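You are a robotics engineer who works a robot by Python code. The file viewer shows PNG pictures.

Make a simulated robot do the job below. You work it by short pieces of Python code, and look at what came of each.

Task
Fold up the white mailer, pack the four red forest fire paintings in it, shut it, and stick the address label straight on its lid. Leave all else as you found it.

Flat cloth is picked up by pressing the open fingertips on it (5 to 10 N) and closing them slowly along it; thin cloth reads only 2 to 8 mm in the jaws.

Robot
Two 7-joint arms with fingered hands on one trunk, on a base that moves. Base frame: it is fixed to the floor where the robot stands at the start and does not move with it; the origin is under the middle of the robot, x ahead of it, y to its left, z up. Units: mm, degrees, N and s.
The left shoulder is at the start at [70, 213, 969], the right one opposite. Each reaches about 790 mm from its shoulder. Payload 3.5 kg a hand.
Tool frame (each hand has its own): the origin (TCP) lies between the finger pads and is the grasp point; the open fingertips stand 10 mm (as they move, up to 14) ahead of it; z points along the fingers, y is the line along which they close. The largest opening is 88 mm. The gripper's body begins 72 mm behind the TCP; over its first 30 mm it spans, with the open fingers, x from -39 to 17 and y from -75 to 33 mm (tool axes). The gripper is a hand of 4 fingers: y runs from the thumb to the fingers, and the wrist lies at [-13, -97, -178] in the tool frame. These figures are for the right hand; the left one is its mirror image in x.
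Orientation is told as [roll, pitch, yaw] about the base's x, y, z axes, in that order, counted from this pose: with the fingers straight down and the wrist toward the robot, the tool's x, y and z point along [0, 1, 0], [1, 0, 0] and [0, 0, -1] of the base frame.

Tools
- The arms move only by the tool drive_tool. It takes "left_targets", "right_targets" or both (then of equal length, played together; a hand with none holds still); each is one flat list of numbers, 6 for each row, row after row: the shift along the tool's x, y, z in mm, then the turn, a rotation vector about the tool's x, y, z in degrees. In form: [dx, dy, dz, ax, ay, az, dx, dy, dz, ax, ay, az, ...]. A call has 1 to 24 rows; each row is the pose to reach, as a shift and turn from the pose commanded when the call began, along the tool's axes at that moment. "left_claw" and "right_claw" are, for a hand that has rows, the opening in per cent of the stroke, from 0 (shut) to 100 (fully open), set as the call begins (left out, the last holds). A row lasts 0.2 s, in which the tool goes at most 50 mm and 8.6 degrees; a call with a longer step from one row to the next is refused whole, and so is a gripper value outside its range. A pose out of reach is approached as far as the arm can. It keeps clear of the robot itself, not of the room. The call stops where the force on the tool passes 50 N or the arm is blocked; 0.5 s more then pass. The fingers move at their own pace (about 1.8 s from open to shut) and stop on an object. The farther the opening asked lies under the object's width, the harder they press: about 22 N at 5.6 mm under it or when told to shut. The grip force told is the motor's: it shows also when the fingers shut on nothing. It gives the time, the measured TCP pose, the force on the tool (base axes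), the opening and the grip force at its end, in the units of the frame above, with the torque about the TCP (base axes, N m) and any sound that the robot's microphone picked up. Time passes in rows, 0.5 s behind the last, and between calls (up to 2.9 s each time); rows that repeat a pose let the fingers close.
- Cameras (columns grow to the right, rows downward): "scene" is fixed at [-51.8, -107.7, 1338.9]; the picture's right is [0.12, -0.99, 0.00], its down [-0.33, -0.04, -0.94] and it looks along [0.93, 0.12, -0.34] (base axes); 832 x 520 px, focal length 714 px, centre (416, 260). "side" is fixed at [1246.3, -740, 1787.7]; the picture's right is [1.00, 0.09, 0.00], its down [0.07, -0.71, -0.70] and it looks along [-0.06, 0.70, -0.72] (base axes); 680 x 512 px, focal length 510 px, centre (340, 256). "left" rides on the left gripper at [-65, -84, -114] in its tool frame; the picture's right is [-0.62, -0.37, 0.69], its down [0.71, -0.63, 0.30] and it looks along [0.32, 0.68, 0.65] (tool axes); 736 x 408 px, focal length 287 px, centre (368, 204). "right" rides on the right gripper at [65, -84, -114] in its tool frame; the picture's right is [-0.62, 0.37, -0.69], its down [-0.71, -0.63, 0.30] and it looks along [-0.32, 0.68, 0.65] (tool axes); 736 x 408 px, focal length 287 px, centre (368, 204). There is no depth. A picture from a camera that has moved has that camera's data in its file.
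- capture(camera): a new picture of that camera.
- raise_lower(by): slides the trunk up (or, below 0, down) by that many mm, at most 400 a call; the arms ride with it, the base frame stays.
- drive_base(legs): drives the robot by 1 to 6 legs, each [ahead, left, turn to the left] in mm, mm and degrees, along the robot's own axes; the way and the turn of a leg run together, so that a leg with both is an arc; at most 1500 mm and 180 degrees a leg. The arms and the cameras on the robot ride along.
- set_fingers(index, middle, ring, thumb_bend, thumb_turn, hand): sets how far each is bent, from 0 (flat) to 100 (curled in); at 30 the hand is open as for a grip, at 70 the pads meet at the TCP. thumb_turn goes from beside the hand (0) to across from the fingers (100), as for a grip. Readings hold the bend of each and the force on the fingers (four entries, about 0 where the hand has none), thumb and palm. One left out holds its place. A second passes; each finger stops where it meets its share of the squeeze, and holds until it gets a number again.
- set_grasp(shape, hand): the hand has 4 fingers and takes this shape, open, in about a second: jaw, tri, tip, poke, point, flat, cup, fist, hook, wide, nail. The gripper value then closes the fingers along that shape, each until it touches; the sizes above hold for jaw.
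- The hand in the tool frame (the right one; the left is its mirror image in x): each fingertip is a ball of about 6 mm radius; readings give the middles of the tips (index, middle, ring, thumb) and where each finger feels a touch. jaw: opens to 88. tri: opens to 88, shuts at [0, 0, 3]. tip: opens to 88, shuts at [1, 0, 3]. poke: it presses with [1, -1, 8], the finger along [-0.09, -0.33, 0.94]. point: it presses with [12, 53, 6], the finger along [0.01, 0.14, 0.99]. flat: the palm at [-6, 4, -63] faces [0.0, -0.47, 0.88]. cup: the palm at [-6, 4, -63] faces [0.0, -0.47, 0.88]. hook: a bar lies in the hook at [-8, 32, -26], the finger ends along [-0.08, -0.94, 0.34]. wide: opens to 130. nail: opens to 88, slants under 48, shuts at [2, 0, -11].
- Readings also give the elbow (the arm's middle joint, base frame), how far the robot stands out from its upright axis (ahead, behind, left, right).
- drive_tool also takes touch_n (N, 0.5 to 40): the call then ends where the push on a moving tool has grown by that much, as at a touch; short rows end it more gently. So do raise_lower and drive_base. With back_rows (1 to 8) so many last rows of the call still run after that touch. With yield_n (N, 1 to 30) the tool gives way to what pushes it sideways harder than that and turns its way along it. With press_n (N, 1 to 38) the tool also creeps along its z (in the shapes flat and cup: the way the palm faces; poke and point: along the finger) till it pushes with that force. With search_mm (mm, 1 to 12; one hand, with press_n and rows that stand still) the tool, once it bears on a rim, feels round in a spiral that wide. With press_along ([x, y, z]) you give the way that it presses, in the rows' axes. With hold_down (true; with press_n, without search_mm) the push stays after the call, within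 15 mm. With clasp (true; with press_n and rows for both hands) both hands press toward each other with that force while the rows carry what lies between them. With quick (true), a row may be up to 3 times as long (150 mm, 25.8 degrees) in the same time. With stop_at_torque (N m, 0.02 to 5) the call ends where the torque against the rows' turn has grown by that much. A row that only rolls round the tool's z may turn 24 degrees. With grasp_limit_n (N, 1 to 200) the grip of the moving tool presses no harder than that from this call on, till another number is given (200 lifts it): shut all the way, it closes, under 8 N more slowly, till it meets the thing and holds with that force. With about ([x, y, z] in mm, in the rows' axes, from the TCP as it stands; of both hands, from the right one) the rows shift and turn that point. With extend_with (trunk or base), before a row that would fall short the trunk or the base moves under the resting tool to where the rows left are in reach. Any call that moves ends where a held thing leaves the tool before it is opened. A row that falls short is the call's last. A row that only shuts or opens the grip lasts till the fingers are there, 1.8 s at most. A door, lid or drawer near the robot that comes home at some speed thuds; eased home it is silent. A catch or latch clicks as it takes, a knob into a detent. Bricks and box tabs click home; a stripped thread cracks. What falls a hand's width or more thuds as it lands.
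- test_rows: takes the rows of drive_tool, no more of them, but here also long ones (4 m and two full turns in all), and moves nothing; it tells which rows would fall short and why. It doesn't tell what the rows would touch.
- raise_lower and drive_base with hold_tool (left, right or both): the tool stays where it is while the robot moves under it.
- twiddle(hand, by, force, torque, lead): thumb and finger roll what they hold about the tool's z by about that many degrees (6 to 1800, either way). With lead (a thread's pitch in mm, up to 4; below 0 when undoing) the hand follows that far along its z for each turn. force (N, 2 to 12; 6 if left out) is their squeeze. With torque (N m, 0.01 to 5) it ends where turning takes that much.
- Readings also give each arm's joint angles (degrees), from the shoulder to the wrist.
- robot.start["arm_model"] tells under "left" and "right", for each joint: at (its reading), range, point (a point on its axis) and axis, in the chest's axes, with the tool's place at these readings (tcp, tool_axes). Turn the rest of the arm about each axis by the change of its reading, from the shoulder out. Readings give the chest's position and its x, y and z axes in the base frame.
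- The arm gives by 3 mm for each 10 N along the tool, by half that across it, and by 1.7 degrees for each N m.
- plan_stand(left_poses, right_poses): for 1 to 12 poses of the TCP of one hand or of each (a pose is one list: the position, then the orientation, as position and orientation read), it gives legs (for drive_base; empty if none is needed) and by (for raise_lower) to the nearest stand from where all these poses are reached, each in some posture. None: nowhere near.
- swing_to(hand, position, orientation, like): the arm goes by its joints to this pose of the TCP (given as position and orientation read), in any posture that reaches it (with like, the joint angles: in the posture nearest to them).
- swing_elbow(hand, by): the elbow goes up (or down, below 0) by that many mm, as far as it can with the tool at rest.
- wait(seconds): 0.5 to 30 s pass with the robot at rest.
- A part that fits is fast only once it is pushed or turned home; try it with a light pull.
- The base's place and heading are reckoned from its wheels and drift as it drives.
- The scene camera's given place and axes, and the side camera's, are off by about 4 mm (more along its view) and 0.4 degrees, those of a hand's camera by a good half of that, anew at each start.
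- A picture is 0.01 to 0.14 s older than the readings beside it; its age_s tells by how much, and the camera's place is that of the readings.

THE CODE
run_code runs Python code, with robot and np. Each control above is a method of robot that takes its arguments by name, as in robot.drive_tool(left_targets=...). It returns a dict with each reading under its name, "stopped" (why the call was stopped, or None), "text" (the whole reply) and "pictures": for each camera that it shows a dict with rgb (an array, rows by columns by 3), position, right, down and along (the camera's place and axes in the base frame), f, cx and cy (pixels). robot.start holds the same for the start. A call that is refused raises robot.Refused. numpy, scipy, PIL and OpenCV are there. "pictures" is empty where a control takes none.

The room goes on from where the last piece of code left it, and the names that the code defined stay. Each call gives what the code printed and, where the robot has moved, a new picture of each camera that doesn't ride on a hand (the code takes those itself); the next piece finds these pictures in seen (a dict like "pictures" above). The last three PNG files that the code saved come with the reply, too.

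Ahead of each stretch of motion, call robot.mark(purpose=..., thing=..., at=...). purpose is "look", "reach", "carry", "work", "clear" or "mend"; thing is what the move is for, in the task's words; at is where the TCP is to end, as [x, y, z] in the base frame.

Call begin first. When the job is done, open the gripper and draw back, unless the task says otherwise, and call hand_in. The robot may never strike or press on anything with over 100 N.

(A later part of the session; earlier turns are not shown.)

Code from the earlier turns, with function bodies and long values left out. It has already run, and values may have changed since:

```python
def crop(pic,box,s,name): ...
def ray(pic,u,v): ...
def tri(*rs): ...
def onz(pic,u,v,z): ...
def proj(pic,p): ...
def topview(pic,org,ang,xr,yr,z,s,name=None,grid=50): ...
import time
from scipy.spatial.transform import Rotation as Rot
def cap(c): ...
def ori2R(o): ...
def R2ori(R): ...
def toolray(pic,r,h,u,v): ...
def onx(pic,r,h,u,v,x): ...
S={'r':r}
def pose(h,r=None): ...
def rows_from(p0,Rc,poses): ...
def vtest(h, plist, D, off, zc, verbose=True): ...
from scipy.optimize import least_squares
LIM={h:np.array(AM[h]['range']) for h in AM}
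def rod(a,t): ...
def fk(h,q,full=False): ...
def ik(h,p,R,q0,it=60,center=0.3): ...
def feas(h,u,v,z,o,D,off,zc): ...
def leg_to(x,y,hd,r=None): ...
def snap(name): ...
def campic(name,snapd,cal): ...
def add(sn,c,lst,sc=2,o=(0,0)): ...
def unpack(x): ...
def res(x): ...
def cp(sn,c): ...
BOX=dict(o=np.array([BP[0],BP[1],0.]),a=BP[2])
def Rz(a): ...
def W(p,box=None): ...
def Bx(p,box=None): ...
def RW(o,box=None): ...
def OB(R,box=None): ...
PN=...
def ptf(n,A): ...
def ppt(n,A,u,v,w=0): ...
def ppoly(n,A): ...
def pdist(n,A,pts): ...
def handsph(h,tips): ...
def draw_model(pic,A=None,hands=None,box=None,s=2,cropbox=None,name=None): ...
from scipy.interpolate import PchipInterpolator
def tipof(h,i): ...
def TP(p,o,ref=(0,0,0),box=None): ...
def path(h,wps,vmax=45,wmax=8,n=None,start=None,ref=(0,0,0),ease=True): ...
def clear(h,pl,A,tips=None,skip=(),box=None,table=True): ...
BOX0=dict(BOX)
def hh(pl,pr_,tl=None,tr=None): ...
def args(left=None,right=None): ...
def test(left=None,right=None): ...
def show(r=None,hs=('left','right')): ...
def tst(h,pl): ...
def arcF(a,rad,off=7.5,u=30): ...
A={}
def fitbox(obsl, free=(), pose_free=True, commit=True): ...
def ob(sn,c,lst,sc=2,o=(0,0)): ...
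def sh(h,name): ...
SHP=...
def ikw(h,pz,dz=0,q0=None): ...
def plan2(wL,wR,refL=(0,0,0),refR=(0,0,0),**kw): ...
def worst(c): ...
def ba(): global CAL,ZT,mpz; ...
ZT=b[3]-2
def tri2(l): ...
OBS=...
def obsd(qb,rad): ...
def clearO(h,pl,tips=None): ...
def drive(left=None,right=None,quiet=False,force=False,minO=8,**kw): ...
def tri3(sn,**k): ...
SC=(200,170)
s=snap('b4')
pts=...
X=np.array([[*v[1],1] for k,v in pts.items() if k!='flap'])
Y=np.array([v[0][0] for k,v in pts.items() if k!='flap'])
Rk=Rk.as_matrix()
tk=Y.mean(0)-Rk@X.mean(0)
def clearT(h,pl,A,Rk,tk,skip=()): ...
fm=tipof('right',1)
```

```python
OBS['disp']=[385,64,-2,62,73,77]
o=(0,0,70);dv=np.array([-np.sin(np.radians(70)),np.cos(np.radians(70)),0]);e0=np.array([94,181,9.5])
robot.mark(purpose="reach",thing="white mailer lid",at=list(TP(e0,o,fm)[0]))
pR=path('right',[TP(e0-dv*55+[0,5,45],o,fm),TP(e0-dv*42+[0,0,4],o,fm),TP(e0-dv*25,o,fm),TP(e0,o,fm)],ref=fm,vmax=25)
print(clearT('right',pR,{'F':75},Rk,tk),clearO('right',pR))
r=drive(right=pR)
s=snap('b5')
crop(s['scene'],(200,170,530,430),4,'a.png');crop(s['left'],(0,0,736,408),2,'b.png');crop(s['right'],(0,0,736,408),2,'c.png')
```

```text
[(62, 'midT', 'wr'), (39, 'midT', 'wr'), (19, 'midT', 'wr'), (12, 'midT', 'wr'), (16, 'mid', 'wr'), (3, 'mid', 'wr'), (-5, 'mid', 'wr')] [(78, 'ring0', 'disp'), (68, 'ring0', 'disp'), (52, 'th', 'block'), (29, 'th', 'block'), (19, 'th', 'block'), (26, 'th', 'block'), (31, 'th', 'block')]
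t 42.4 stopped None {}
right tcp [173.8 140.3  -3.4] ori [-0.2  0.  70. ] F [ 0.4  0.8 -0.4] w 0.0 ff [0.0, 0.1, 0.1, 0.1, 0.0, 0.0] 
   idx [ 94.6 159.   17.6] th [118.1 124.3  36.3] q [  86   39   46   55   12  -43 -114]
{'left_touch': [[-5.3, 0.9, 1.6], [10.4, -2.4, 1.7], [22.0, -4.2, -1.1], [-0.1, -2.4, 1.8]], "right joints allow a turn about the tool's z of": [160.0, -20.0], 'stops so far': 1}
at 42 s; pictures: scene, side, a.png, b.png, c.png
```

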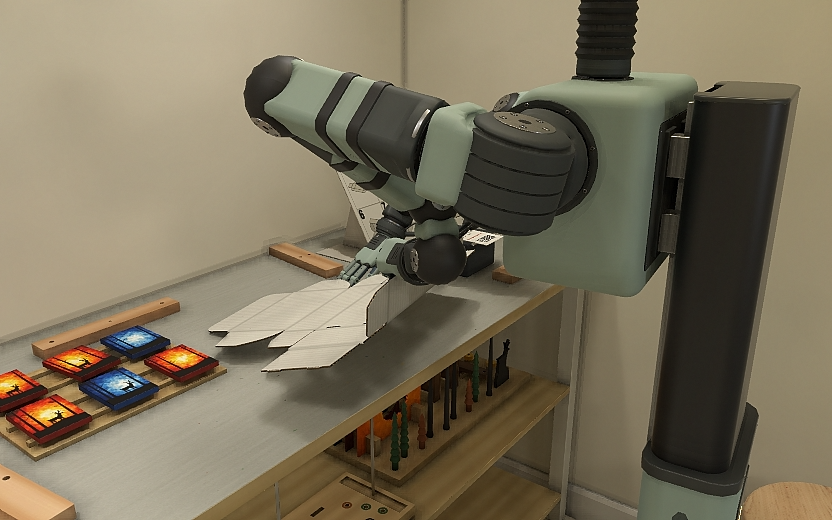

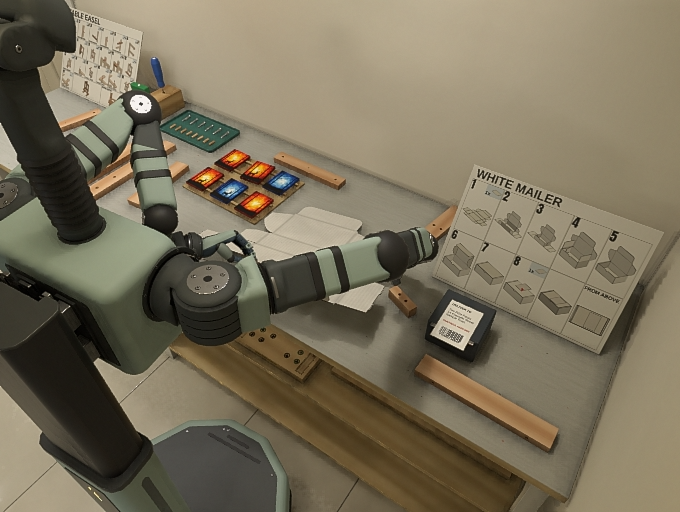

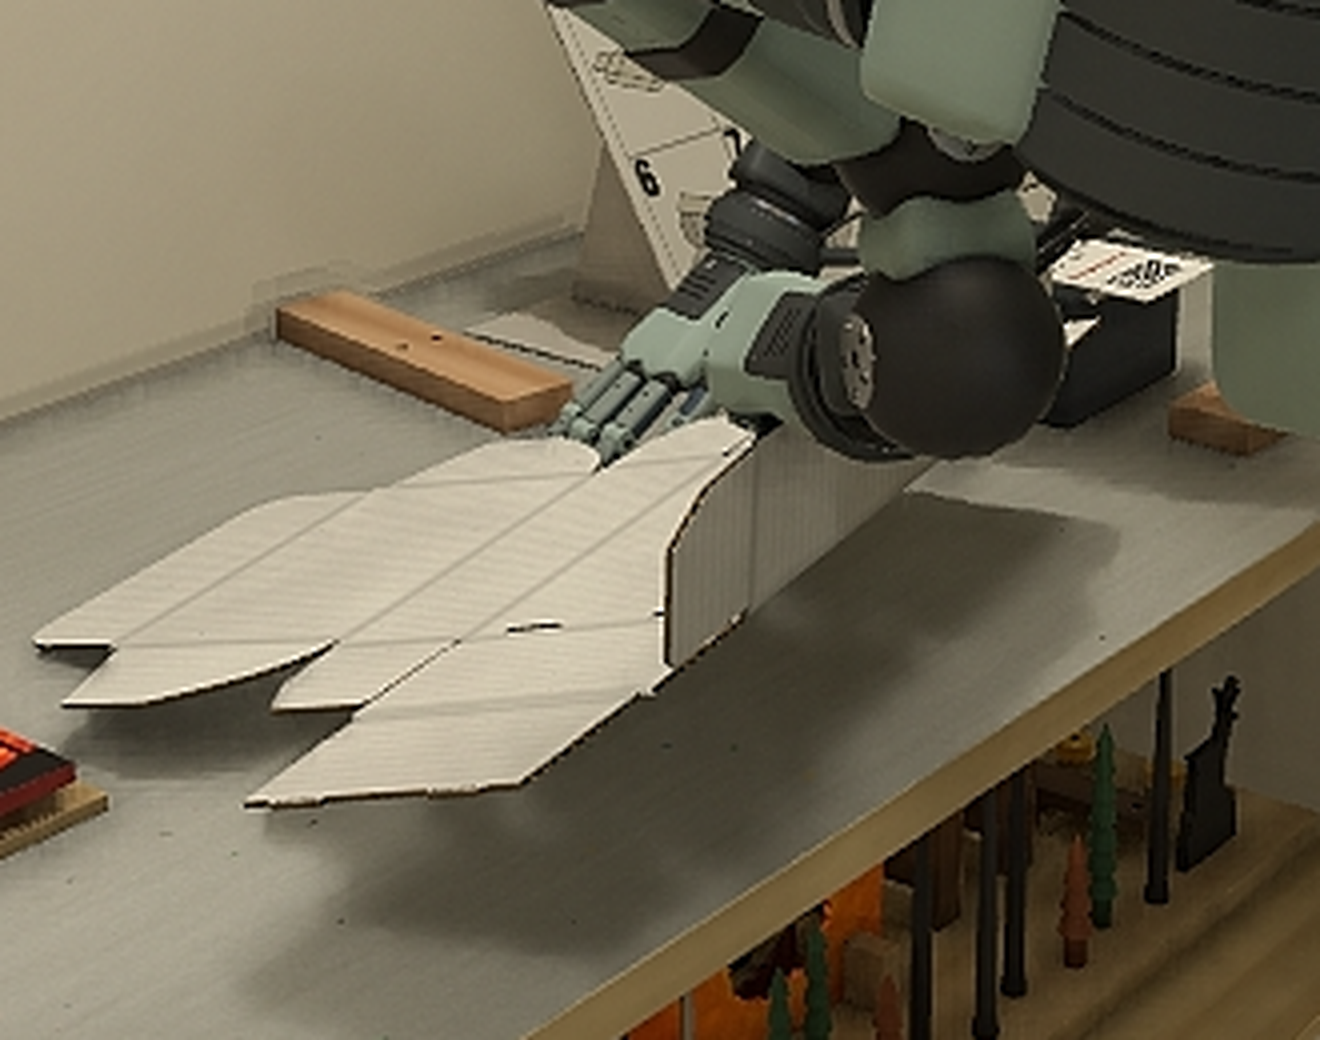

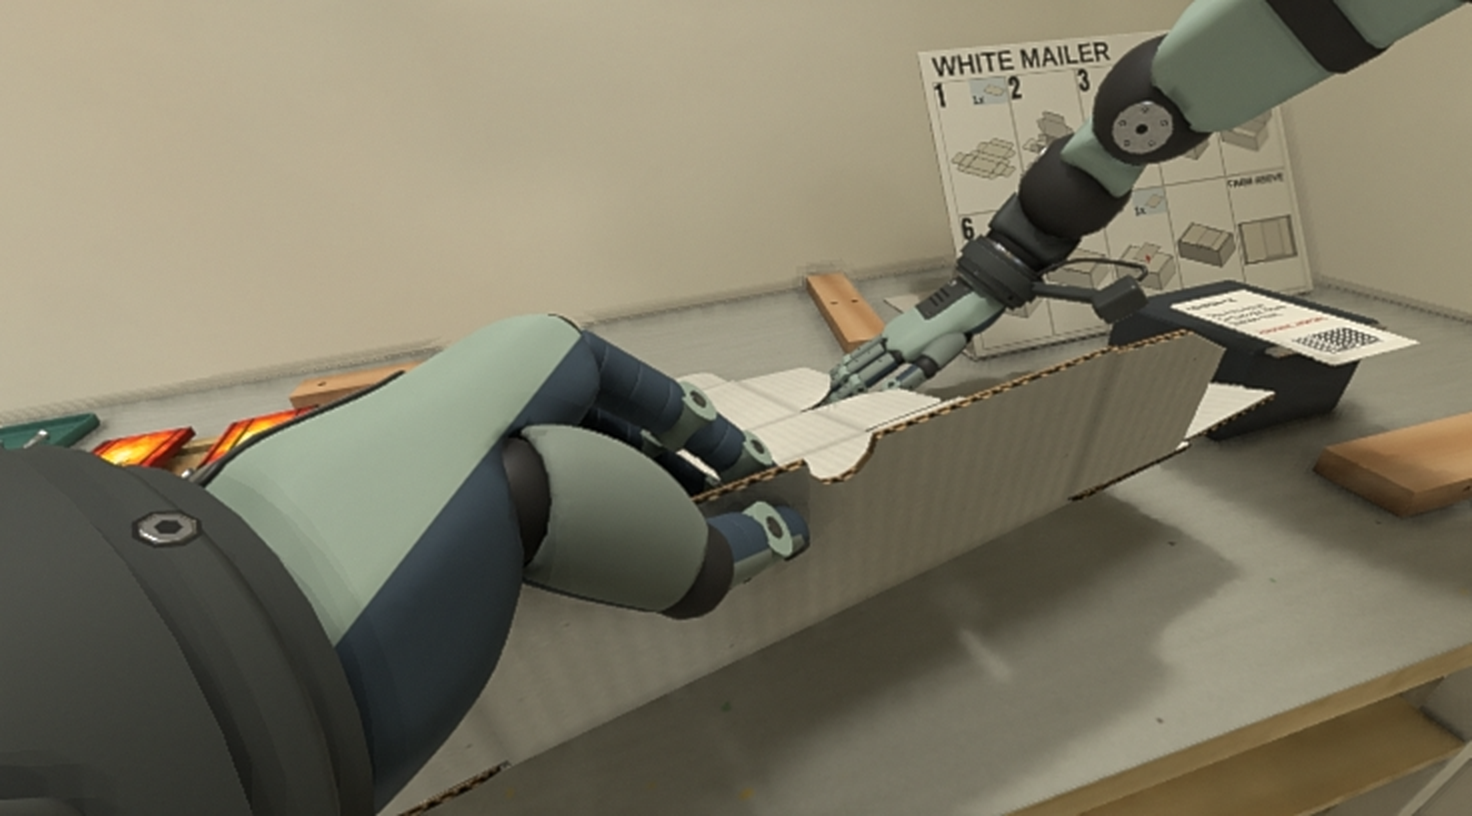

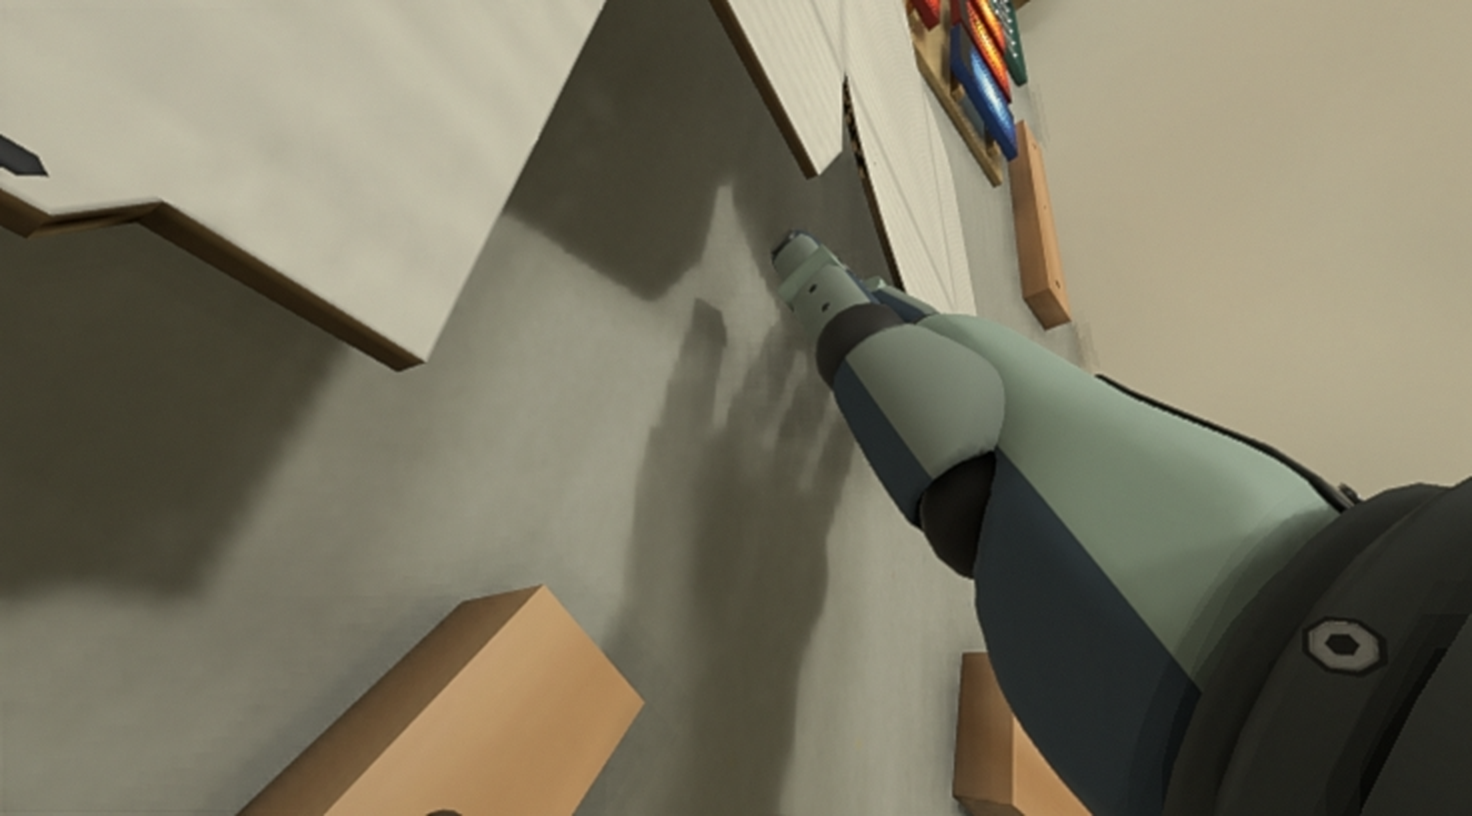

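```python
def fit6(obsl,R0_,t0_,free=(),A0=None,wt=0.003):
    pcs={(o[0],o[1]):cp(o[0],o[1]) for o in obsl};A0=dict(A0 or A)
    def un(x):
        a=dict(A0);a.update({n:x[6+i] for i,n in enumerate(free)});return Rot.from_rotvec(np.radians(x[3:6])).as_matrix()@R0_,t0_+x[:3],a
    def f(x):
        R,t,a=un(x);out=[]
        for sn,c,pn,u,v,px,py in obsl: out+=list(proj(pcs[sn,c],W(R@ppt(pn,a,u,v,1)+t))-[px,py])
        return np.r_[out,x[:6]*.002,(x[6:]-[A0.get(n,0) for n in free])*wt]
    s=least_squares(f,np.r_[np.zeros(6),[A0.get(n,0) for n in free]],loss='soft_l1');R,t,a=un(s.x)
    print(Rot.from_matrix(R).as_euler('xyz',degrees=True),t,{n:round(float(a[n]),1) for n in free},f(s.x)[:2*len(obsl)]);return R,t,a
o5=ob('b5','left',[('wr',158,238,803,367),('wr',158,194,830,375),('eBr',168,118,899,388),('ir',252.5,-61,1274,393),('or',179,-68,1186,445)])+ob('b5','right',[('eBr',168,118,817,174),('ir',252.5,61,425,361),('lid',98,138,847,77)])+ob('b5','scene',[('il',-252.5,61,246,803),('il',-252.5,-61,521,780),('wl',-158,238,62,705),('eBl',-168,118,272,710),('lid',98,138,593,470),('base',-102.5,48.5,508,629),('base',-102.5,21.7,560,625)],4,SC)
R5,t5,a5=fit6(o5,Rk,tk,free=('or','ol','wr'))
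p,R=pose('right');print([ (Bx(p+R@np.array(t))-t5)@R5 for t in S['r']['right_fingertips']])
p,R=pose('left');print((Bx(p)-t5)@R5)
print(clearT('right',[pose('right')],a5,R5,t5))
```

```text
[-16.1  -1.2   3.7] [-39.  -18.2  85. ] {'or': -0.8, 'ol': -0.4, 'wr': 3.0} [ 0.6  0.5 -0.2 -0.5 -0.6 -0.3  0.8  1.2  2.9 -0.1  0.2  0.3  0.2  0.1 -1.1 -2.  -0.9 -0.6 -0.4  1.5  0.5  2.1 -0.7 -0.7 -0.4  1.1 -0.5 -0.2  0.2
 -0.4]
[array([143.3, 181.2, -20.9]), array([143.4, 202. , -20.5]), array([157.1, 215.3, -12.6]), array([164.9, 141.5, -13.3])]
[-21.8 -81.9  53.6]
[(6, 'ring', 'wr')]
at 42 s; pictures: none, as the robot has not moved
```

```python
p,R=pose('right');pR=[(p+Rz(BOX['a'])@np.array([-6,-1,-.5])*k,R) for k in(1,2)]
print(clearT('right',pR,a5,R5,t5))
r=drive(right=pR)
robot.mark(purpose="carry",thing="white mailer",at=list(W([-57,-80,56])))
p,R=pose('right')
pL=path('left',[TP([-56,-83,100],(-46,-12,-1)),TP([-55,-80,57],(-45,-11,-2))],vmax=25)
pR=[(p+Rz(BOX['a'])@np.array([0,10,0])*(k+1)/len(pL),R) for k in range(len(pL))]
r=drive(pL,pR)
s=snap('b6')
crop(s['scene'],(200,170,530,430),4,'a.png');crop(s['left'],(0,0,736,408),2,'b.png');crop(s['right'],(0,0,736,408),2,'c.png')
```

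```text
[(4, 'ring', 'wr'), (1, 'ring', 'wr')]
t 43.2 stopped None {}
right tcp [161.2 140.9  -5.7] ori [-0.3  0.  70. ] F [ 1.3  0.4 -0.7] w 0.0 ff [0.1, 0.3, 0.1, 0.0, 0.0, 0.0] 
   idx [ 82.  159.5  15.3] th [105.4 124.8  34. ] q [  87   39   47   57   12  -41 -114]
{'left_touch': [[-5.3, 0.4, 1.5], [8.3, -1.7, 1.7], [21.9, -3.5, -0.2], [0.2, -2.9, 2.1]], "right joints allow a turn about the tool's z of": [160.0, -30.0], 'stops so far': 1}
t 45.0 stopped None {}
left tcp [-53.1 -81.6  56. ] ori [-44.8 -11.   -1.9] F [-0.8  0.6  0.7] w 0.1 ff [12.2, 6.1, 1.8, 0.1, 19.9, 0.0] 
   idx [-48.3 -80.   58.1] th [-52.7 -88.2  53.2] q [ 92 -22  33 123  80  90  94]
right tcp [161.4 149.7  -3.9] ori [-0.2  0.  69.9] F [ 0.8  0.8 -0.7] w 0.0 ff [0.1, 0.0, 0.1, 0.1, 0.9, 0.0] 
   idx [ 82.2 168.5  17.1] th [105.7 134.1  35.1] q [  86   37   47   53   12  -43 -113]
{'left_touch': [[-4.3, -1.0, 2.3], [10.2, -1.4, 2.8], [22.7, -3.1, -0.4], [1.0, -4.2, 1.5]], 'right_touch': [None, None, None, [36.3, 41.5, -47.4]], "left joints allow a turn about the tool's z of": [10.0, -240.0], "right joints allow a turn about the tool's z of": [150.0, -20.0], 'stops so far': 1}
at 45 s; pictures: scene, side, a.png, b.png, c.png
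```

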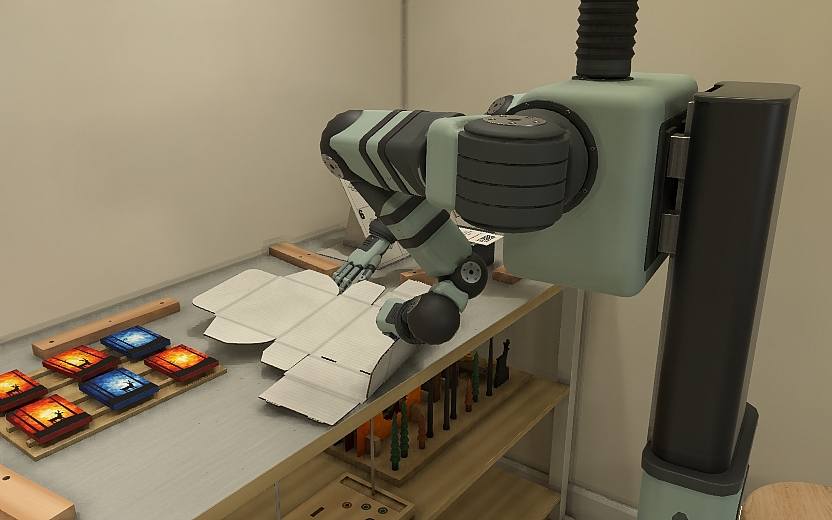

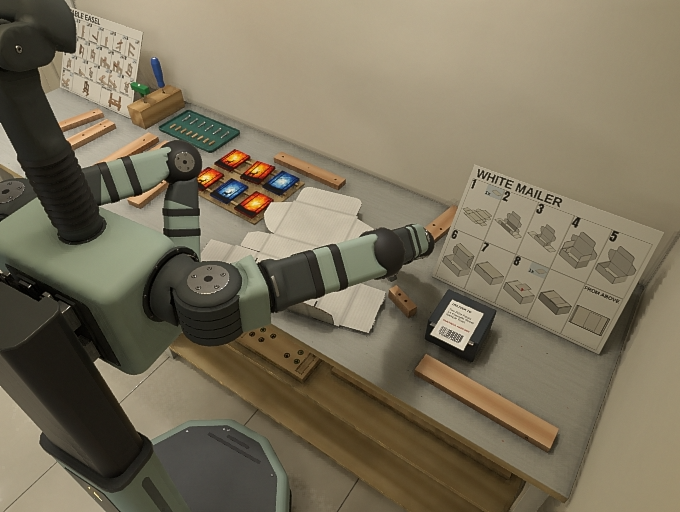

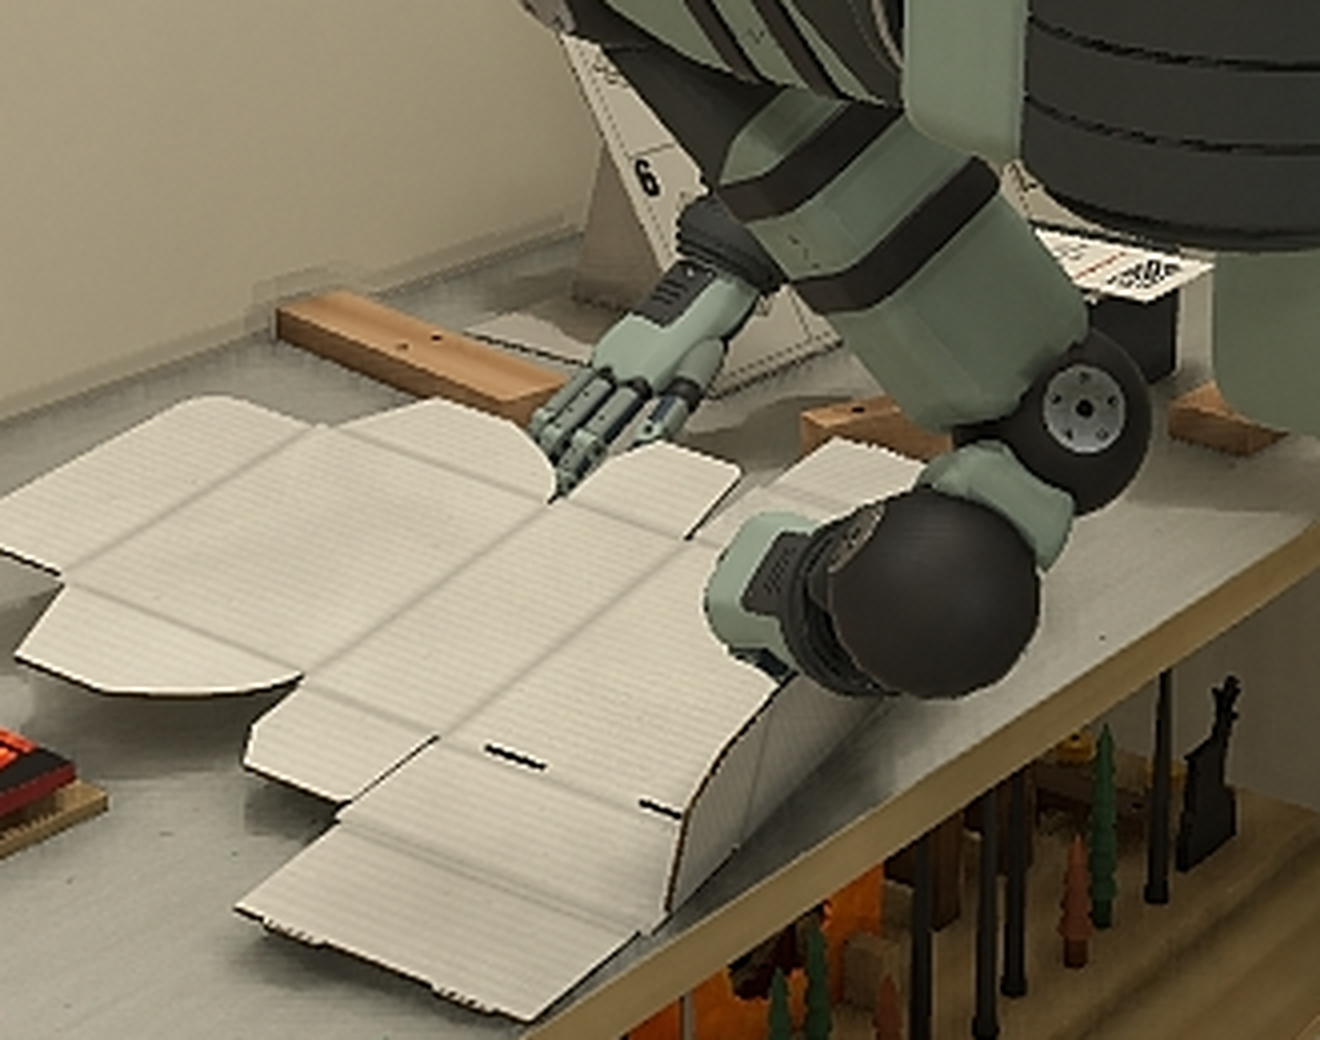

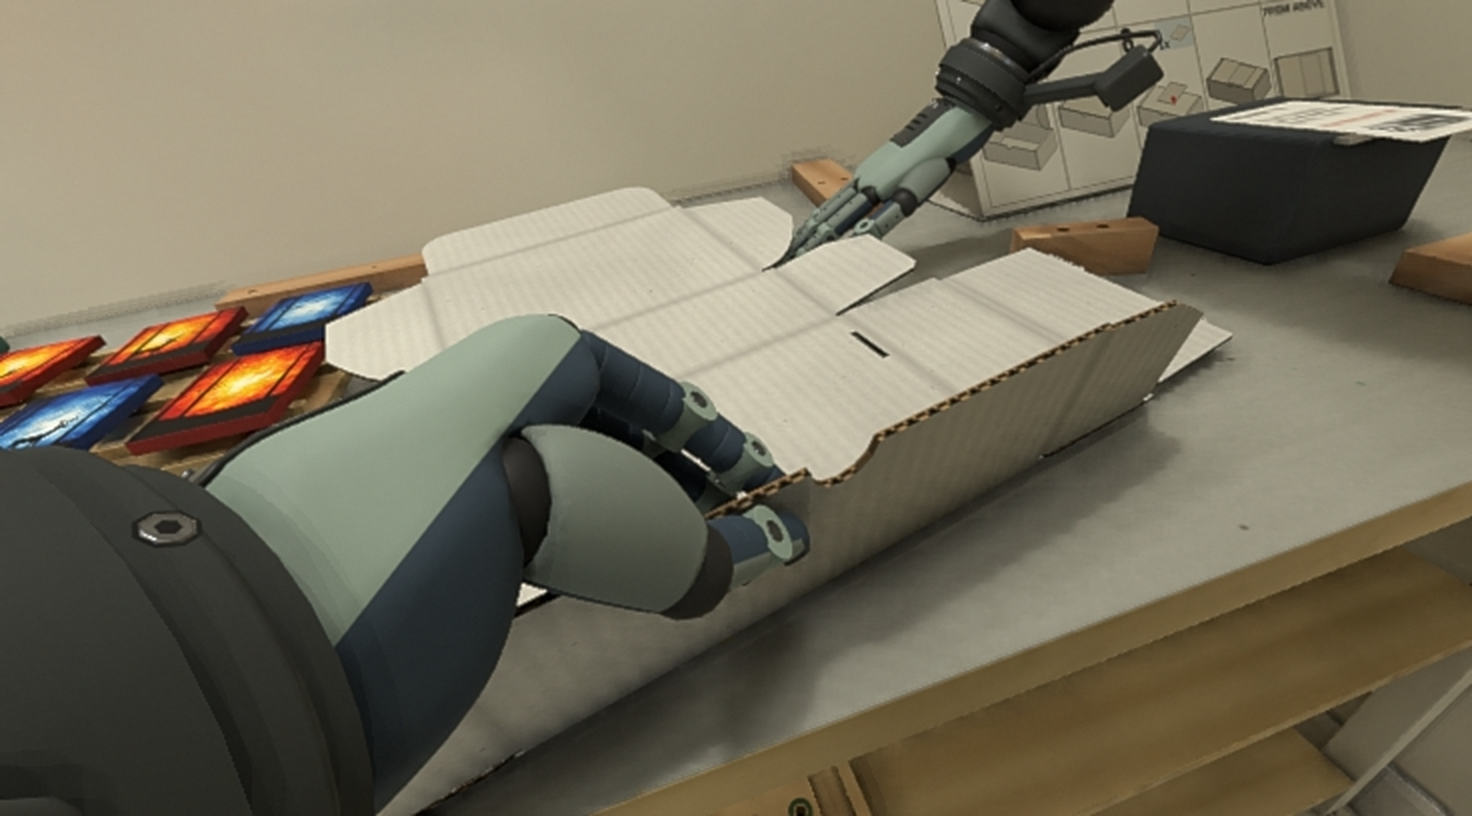

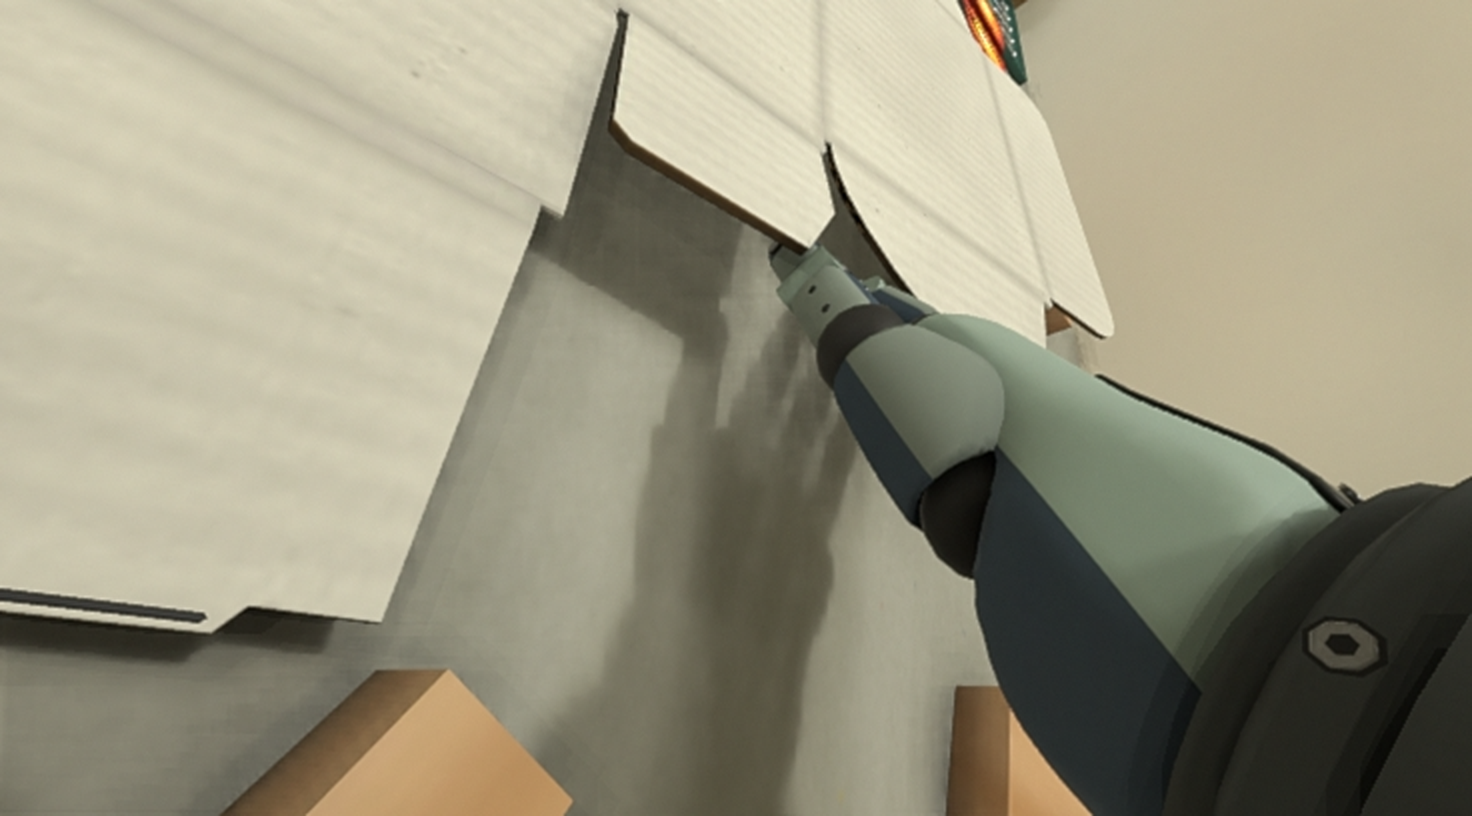

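```python
o6b=ob('b6','left',[('wr',158,238,759,197),('wr',158,194,789,213),('wl',-158,238,326,324),('ir',252.5,-61,1232,337),('ir',252.5,61,1026,248),('base',102.5,48.5,855,333),('base',102.5,21.7,887,356),('eBr',168,118,868,235),('lid',98,138,766,269)])+ob('b6','right',[('eBr',168,118,809,247),('ir',252.5,61,384,621),('lid',98,138,828,146),('or',179,68,563,216),('base',107,69,622,13)])+ob('b6','scene',[('il',-252.5,61,234,908),('il',-252.5,-61,530,1017),('wl',-158,238,15,655),('eBl',-168,118,245,764),('lid',98,138,553,498),('base',-102.5,48.5,486,748),('base',-102.5,21.7,545,767),('wr',158,238,437,398),('ir',252.5,61,836,438)],4,SC)
R6,t6,a6=fit6(o6b,np.eye(3),np.array([-40,-10,10.]),free=('or','ol','wr','B','lid','eBr'),A0={'F':75})
p,R=pose('right');print([ (Bx(p+R@np.array(t))-t6)@R6 for t in S['r']['right_fingertips']])
print(clearT('right',[pose('right')],a6,R6,t6),clearT('right',[pose('right')],a6,R6,t6,skip=('th','thT')))
print('front hinge',R6@[0,-67,0]+t6,R6@[-252,-61,0]+t6,R6@[252,-61,0]+t6)
```

```text
[ 8.5 -1.   5.7] [-39.5  -4.7  10.6] {'or': -0.4, 'ol': 2.4, 'wr': 1.1, 'B': -0.1, 'lid': 0.2, 'eBr': 12.3} [ 0.6 -0.8  0.9  0.3 -2.4  0.9 -0.1 -0.5  1.3 -0.8 -0.8 -1.2 -0.4 -0.5 -0.6 -2.1 -2.6 -0.3  0.   0.5 -0.6 -0.4 -0.8 -1.6 -0.3  0.7  1.6  1.   0.4
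 -1.4  0.2  1.6  0.1  0.2 -0.  -0.4 -0.8  1.3  0.3 -0.2 -0.   0.5  0.4  0.4 -0.   0.6]
[array([138.3, 159.1, -19.5]), array([139.1, 178.2, -27.9]), array([153.4, 193.1, -26.1]), array([158.6, 125.6,   3.3])]
[(2, 'thT', 'eBr')] [(10, 'idx', 'wr')]
front hinge [-32.7 -70.6   0.7] [-284.1  -89.6   -2.9] [217.4 -39.8   6.1]
at 45 s; pictures: none, as the robot has not moved
```

```python
p,R=pose('right');pR=[(p+Rz(BOX['a'])@np.array([-7,6,0])*k,R) for k in(1,2)]
robot.mark(purpose="reach",thing="white mailer lid",at=list(pR[-1][0]))
r=drive(right=pR)
print(r.get('right_touch'))
# box frame now
OLD=dict(BOX);BOX.update(o=W([t6[0],t6[1]+1,0])*[1,1,0],a=BOX['a']+5.7)
SHP['flat']=[list(t) for t in S['r']['right_fingertips']];fmL=np.array(sh('left','flat')[1]);A={'F':74}
for v,yaw,pit in((-5,-85,-8),(0,-80,-8),(-5,-85,-15)):
    hold=TP([-62,v,9],(0,pit,yaw),fmL)
    print(v,yaw,pit,[(b,l,clear('left',[hold],dict(A,B=b,lid=l),sh('left','flat'),skip=('idxT','midT','ringT','idx','mid','ring'))[0]) for b,l in((90,10),(120,10),(130,10),(140,0),(140,15))])
p,R=pose('left');print(Bx(p),OB(R))
wL=[(p-R[:,2]*35+[0,0,12],R),TP([-110,-70,105],(-25,-10,-40)),TP([-85,-5,75],(0,-8,-85),fmL)]
pL=path('left',wL);print(len(pL),tst('left',pL+[TP([-62,-5,9],(0,-8,-85),fmL)]),worst(clear('left',pL,A,sh('left','jaw'))),Bx(wL[-1][0]))
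```

```text
t 45.9 stopped None {}
right tcp [146.6 161.9  -5. ] ori [-0.2  0.1 69.9] F [ 0.4  0.8 -0.3] w 0.0 ff [0.1, 0.0, 0.0, 0.0, 0.7, 0.1] 
   idx [ 67.4 180.7  15.9] th [ 90.4 145.2  34.5] q [  84   34   47   49   12  -44 -112]
{'left_touch': [[-5.0, -0.8, 1.8], [10.3, -1.9, 2.9], [23.1, -2.9, 1.4], [0.8, -3.9, 1.1]], 'right_touch': [None, None, None, [39.5, 46.1, -45.1]], "right joints allow a turn about the tool's z of": [150.0, -20.0], 'stops so far': 1}
[None, None, None, [39.5, 46.1, -45.1]]
-5 -85 -8 [(90, 10, (14, 'thT', 'F')), (120, 10, (14, 'thT', 'F')), (130, 10, (3, 'palm', 'wl')), (140, 0, (-3, 'palm', 'wl')), (140, 15, (-8, 'palm', 'wl'))]
0 -80 -8 [(90, 10, (16, 'thT', 'F')), (120, 10, (16, 'thT', 'F')), (130, 10, (4, 'palm', 'wl')), (140, 0, (-3, 'palm', 'wl')), (140, 15, (-10, 'palm', 'wl'))]
-5 -85 -15 [(90, 10, (12, 'thT', 'F')), (120, 10, (12, 'thT', 'F')), (130, 10, (10, 'palm', 'eBl')), (140, 0, (0, 'palm', 'eBl')), (140, 15, (0, 'palm', 'eBl'))]
[-21.5 -76.1  56. ] [-44.8 -11.   -7.6]
13 left hand would fall short: row 3, 4, 5, 6, 7, 8, 9, 10, 11, 12, 13, 14 (row 3: the arm would meet the robot's body; short by 4.0 mm and 2.0 degrees; another posture of the arm reaches the last pose; with extend_with the robot loo (7, (27, 'thT', 'eFl'), [32, 36, 36, 35, 35, 33, 29, 27, 27, 30, 42, 38, 31]) [-169.6  -21.3   47.2]
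at 46 s; pictures: scene, side
```

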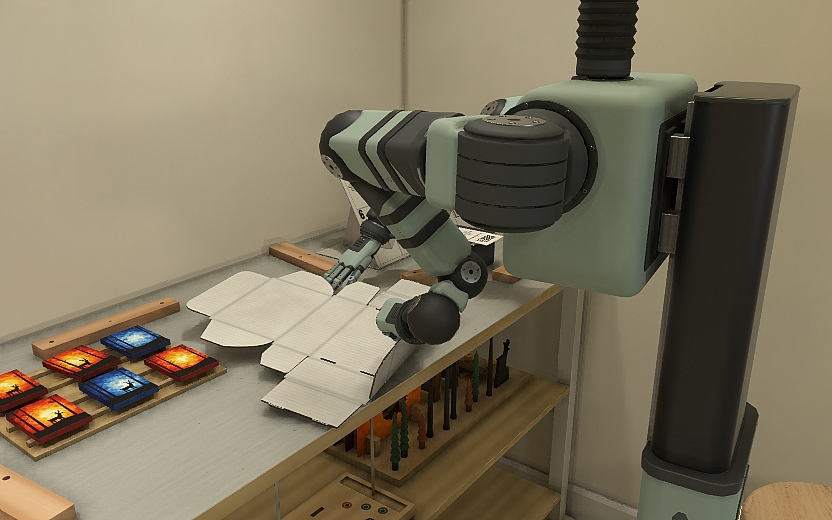

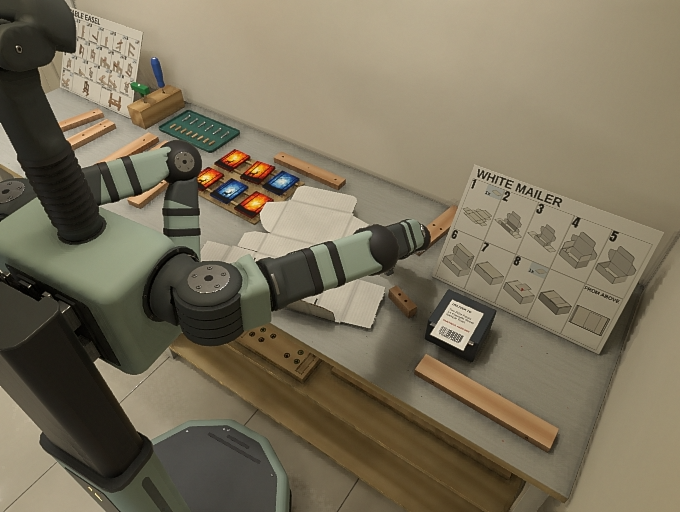

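```python
p,R=pose('left');o_=OB(R);pb=Bx(p)
end=[TP([-90,-10,75],(0,-12,-85),fmL)]
cands=[[TP(pb+[-15,0,22],(-44,-8,-12)),TP(pb+[-45,15,45],(-40,-5,-35))],
[TP(pb+[-25,0,18],(-48,-8,-15)),TP(pb+[-70,10,45],(-40,-8,-45))],
[TP(pb+[-5,0,30],(-44,-3,-12)),TP(pb+[-30,30,50],(-30,0,-40))],
[TP(pb+[-30,0,25],(-40,-10,-20)),TP(pb+[-80,10,50],(-25,-10,-50))]]
for c in cands:
    pL=path('left',c+end);print(len(pL),tst('left',pL+[TP([-66,-10,9],(0,-12,-85),fmL)]),worst(clear('left',pL,A,sh('left','jaw'))))
```

```text
13 left hand would fall short: row 1, 2, 3, 4, 5, 6, 7, 8, 9, 10, 11, 12, 13, 14 (row 1: joint 2, 5 at its end (1 is at the shoulder); short by 10.0 mm and 2.0 degrees; another posture of the arm reaches the last pose; with extend_wi (7, (14, 'thT', 'eFl'), [29, 30, 28, 26, 22, 19, 15, 14, 19, 25, 38, 30, 21])
13 left hand would fall short: row 1, 2, 3, 4, 5, 6, 7, 8, 9, 10, 11, 12, 13, 14 (row 1: joint 2, 5 at its end (1 is at the shoulder); short by 7.0 mm and 2.0 degrees; another posture of the arm reaches the last pose; with extend_wit (7, (18, 'thT', 'eFl'), [19, 26, 27, 27, 26, 25, 19, 18, 19, 24, 38, 30, 21])
13 left hand would fall short: row 1, 2, 3, 4, 5, 6, 7, 8, 9, 10, 11, 12, 13, 14 (row 1: joint 2, 5 at its end (1 is at the shoulder); short by 14.0 mm and 4.0 degrees; another posture of the arm reaches the last pose; with extend_wi (12, (21, 'thT', 'il'), [29, 35, 33, 30, 29, 29, 26, 27, 27, 30, 36, 31, 21])
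12 left hand would fall short: row 1, 2, 3, 4, 5, 6, 7, 8, 9, 10, 11, 12, 13 (row 1: joint 2, 5 at its end (1 is at the shoulder); short by 7.0 mm and 2.0 degrees; another posture of the arm reaches the last pose; with extend_with th (11, (21, 'thT', 'il'), [22, 28, 28, 27, 28, 29, 25, 24, 24, 33, 33, 21])
at 46 s; pictures: scene, side
```

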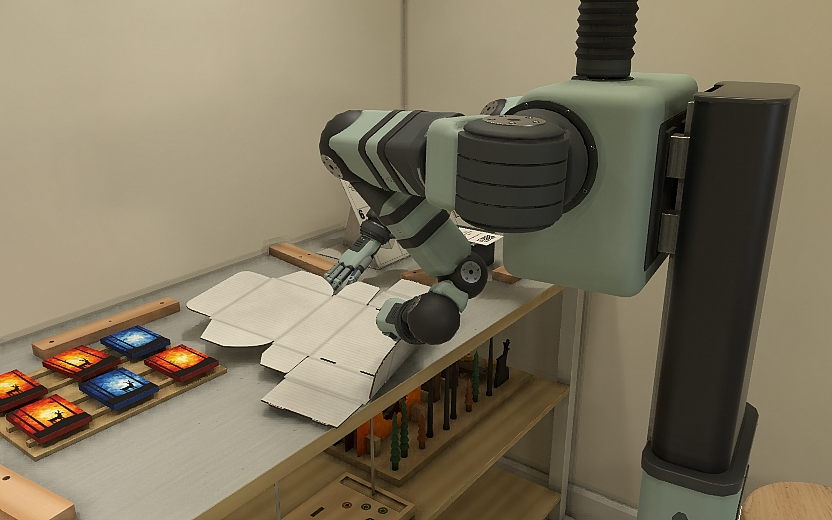

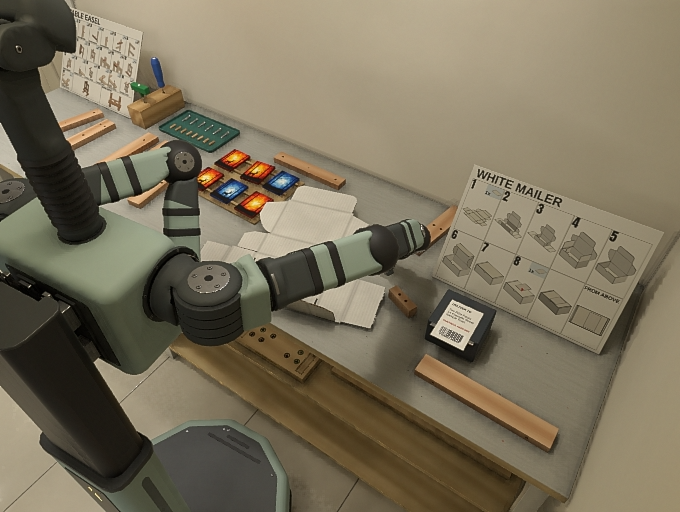

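```python
def fkw(h,q):
    ch=np.array(S['r']['chest position']);CA=np.array(S['r']['chest axes']).T;T,Rt=fk(h,q);return ch+CA@T,CA@Rt
q0=np.array(S['r']['left_joint angles']);pf,Rf=fkw('left',q0);p,R=pose('left');print(pf-p)
def selfmotion(h,q,step=4,n=60):
    T0,Rt0=fk(h,q);out=[]
    for sg in(1,-1):
        qq=np.array(q,float);prev=None
        for k in range(n):
            T,Rt,pts,axs=fk(h,qq,True);J=np.vstack([np.cross(axs,T-pts).T,200*axs.T]);nv=np.linalg.svd(J)[2][-1]
            if prev is None: nv=nv*sg*np.sign(nv[4]+1e-9)
            elif nv@prev<0: nv=-nv
            prev=nv;e=np.r_[T0-T,200*Rot.from_matrix(Rt0@Rt.T).as_rotvec()];qq=qq+nv*step+np.degrees(np.linalg.pinv(J)@e)
            if np.any(qq<LIM[h][:,0]) or np.any(qq>LIM[h][:,1]):break
            if k%5==0: out.append((sg,np.round(qq).astype(int),np.round(pts[3]).astype(int)))
    return out
for x in selfmotion('left',q0,n=80):print(x)
print(ikw('left',end[0]))
```

```text
[-1.9  0.2  1.7]
(1, array([ 90, -21,  34, 122,  83,  90,  95]), array([336,  87, -16]))
(array([ 110,   26,    9,  117,  -31,   -1, -102]), 0, 27)
at 46 s; pictures: none, as the robot has not moved
```

```python
qa=ikw('left',(p-R[:,2]*20+[0,0,25],R),q0=q0);print(qa)
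q1=np.array([116,22,15,122,-22,3,-92.]);q1=ikw('left',TP([-90,-10,85],(0,-12,-85),fmL))[0]
def jpath(h,qs,n=24):
    qs=np.array(qs,float);s=np.r_[0,np.cumsum(np.abs(np.diff(qs,axis=0)).max(1))];f=PchipInterpolator(s,qs)
    return [fkw(h,f(t)) for t in np.linspace(0,s[-1],n+1)[1:]]
for qs in([q0,q1],[q0,qa[0],q1]):
    pl=jpath('left',qs,12)
    for (pp,RR),c in zip(pl,clear('left',pl,A,sh('left','jaw'))):print(Bx(pp),OB(RR),c)
    print(tst('left',pl))
```

```text
(array([102, -18,  36, 132,  64,  88,  80]), 0, 5)
[-65.6 -44.1  33.6] [-32.5 -13.5  -5.4] (-11, 'th', 'F')
[-107.9  -24.    11.6] [-20.7 -13.   -5.1] (-9, 'th', 'eFl')
[-146.3  -15.4   -7.6] [-10.4  -9.7  -6.3] (-8, 'th', 'table')
[-177.4  -16.   -23. ] [-2.4 -4.2 -8.6] (-8, 'mid', 'tl')
[-199.3  -22.6  -33.9] [  2.6   2.6 -12.3] (-8, 'idx', 'table')
[-211.5  -31.6  -39.6] [  4.1   9.4 -18. ] (-8, 'idx', 'table')
[-214.9  -40.   -39.4] [  2.4  14.5 -26.3] (-9, 'idx', 'il')
[-211.2  -45.2  -33.1] [ -1.7  16.4 -37. ] (-8, 'idx', 'table')
[-202.5  -45.8  -20.6] [ -6.2  14.  -49. ] (-9, 'idx', 'ol')
[-191.2  -41.4   -1.9] [ -8.4   7.4 -61. ] (-8, 'idx', 'ol')
[-179.5  -32.4   23.3] [ -6.5  -2.2 -72.6] (12, 'thT', 'il')
[-169.3  -19.8   55. ] [  0.8 -12.7 -84.6] (34, 'thT', 'il')
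every row is in reach
[-34.9 -73.1  95.3] [-44.8 -11.3  -7.1] (33, 'thT', 'F')
[-44.2 -56.3  93.6] [-41.7 -12.7  -4.4] (17, 'thT', 'F')
[-51.  -45.   90.6] [-38.1 -12.7  -3.2] (6, 'thT', 'F')
[-54.6 -38.5  87.3] [-34.3 -11.6  -3.9] (1, 'thT', 'F')
[-55.3 -35.6  84.9] [-30.8  -9.9  -6.7] (0, 'thT', 'F')
[-54.4 -34.5  84.5] [-27.8  -8.2 -11.9] (1, 'thT', 'F')
[-54.2 -33.3  85.9] [-25.3  -7.4 -19.3] (4, 'thT', 'F')
[-57.8 -30.9  87.9] [-22.7  -8.  -28.9] (9, 'thT', 'F')
[-68.3 -26.6  88.2] [-19.1 -10.  -40.3] (16, 'thT', 'F')
[-88.7 -21.6  84. ] [-13.7 -12.3 -53.5] (27, 'thT', 'eFl')
[-121.5  -18.    73.1] [ -6.5 -13.6 -68.4] (38, 'thT', 'eFl')
[-169.3  -19.8   55. ] [  0.8 -12.7 -84.6] (34, 'thT', 'il')
left hand would fall short: row 6 (row 6: the arm would meet the robot's body; short by 2.0 mm and 6.0 degrees; another posture of the arm reaches the last pose; with extend_with the robot looks for a place from which the rows are
at 46 s; pictures: scene, side
```

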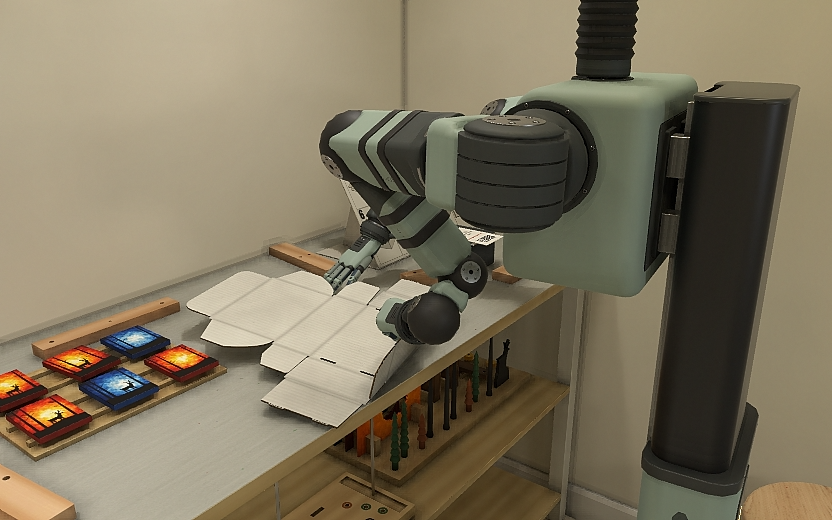

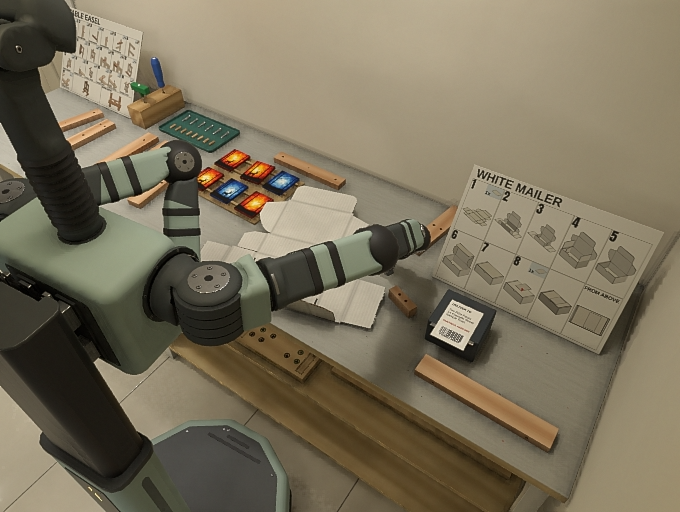

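```python
rng=np.random.default_rng(0);good=[];t0=time.time()
jawL=sh('left','jaw');jaw60=[[t[0],t[1]*.6,t[2]] for t in jawL]
endp=TP([-90,-8,85],(0,-12,-85),fmL)
for k in range(60):
    w1=TP([-35+rng.uniform(-15,5),-73+rng.uniform(-4,8),92+rng.uniform(-5,10)],(-43+rng.uniform(-3,6),-12,-5+rng.uniform(-2,4)))
    w2=TP([-80+rng.uniform(-40,20),-35+rng.uniform(-15,25),100+rng.uniform(-8,15)],(rng.uniform(-33,-10),rng.uniform(-13,3),rng.uniform(-15,0)))
    w3=TP([-120+rng.uniform(-40,20),-20+rng.uniform(-15,25),90+rng.uniform(-5,15)],(rng.uniform(-20,0),rng.uniform(-13,5),rng.uniform(-55,-35)))
    pl=path('left',[w1,w2,w3,endp]);c=worst(clear('left',pl,A,jaw60))
    if c[1][0]<12: continue
    t=tst('left',pl)
    if 'short' not in t: good.append((len(pl),c[1],[w1,w2,w3,endp]))
    if time.time()-t0>60 or len(good)>4:break
print(k,[(g[0],g[1],[(Bx(w[0]),OB(w[1])) for w in g[2][:3]]) for g in good])
```

```text
18 [(17, (13, 'thT', 'F'), [(array([-37.3, -73.8,  87.6]), array([-45.9, -12. ,  -2.1])), (array([-65.2, -25.7, 108.8]), array([-20.5,   2. ,  -2.8])), (array([-159.8,   -0.7,   85.7]), array([ -5.4,  -9.8, -37.7]))]), (16, (13, 'thT', 'F'), [(array([-39.5, -73.3,  94.3]), array([-38. , -12. ,  -1.4])), (array([-98.5, -27.1,  99.4]), array([-19.3,  -7.6,  -9.1])), (array([-106.6,  -25.9,   97.5]), array([-18.3,   2. , -39.3]))]), (18, (12, 'thT', 'F'), [(array([-35.3, -68.5, 101. ]), array([-45. , -12. ,  -2.6])), (array([-64.4, -11.3,  92.3]), array([-13.1,   2.7,  -0.6])), (array([-151.1,    3.9,  102.8]), array([ -3.6,  -4.4, -50.4]))]), (15, (14, 'thT', 'F'), [(array([-47.5, -76.1,  88.1]), array([-38.2, -12. ,  -3.2])), (array([-90.2, -43.5, 107.5]), array([-25.7,  -1.6,  -8.1])), (array([-129.6,   -3.4,   86.9]), array([ -8.4,  -9.4, -38.8]))]), (16, (12, 'thT',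 'F'), [(array([-39.4, -67.2, 102. ]), array([-42.8, -12. ,  -6. ])), (array([-96.5, -19.9, 102.1]), array([-19.5, -11. ,  -4.1])), (array([-143.2,  -27.4,  102.3]), array([ -8.7,  -4.3, -37. ]))])]
at 46 s; pictures: scene, side
```

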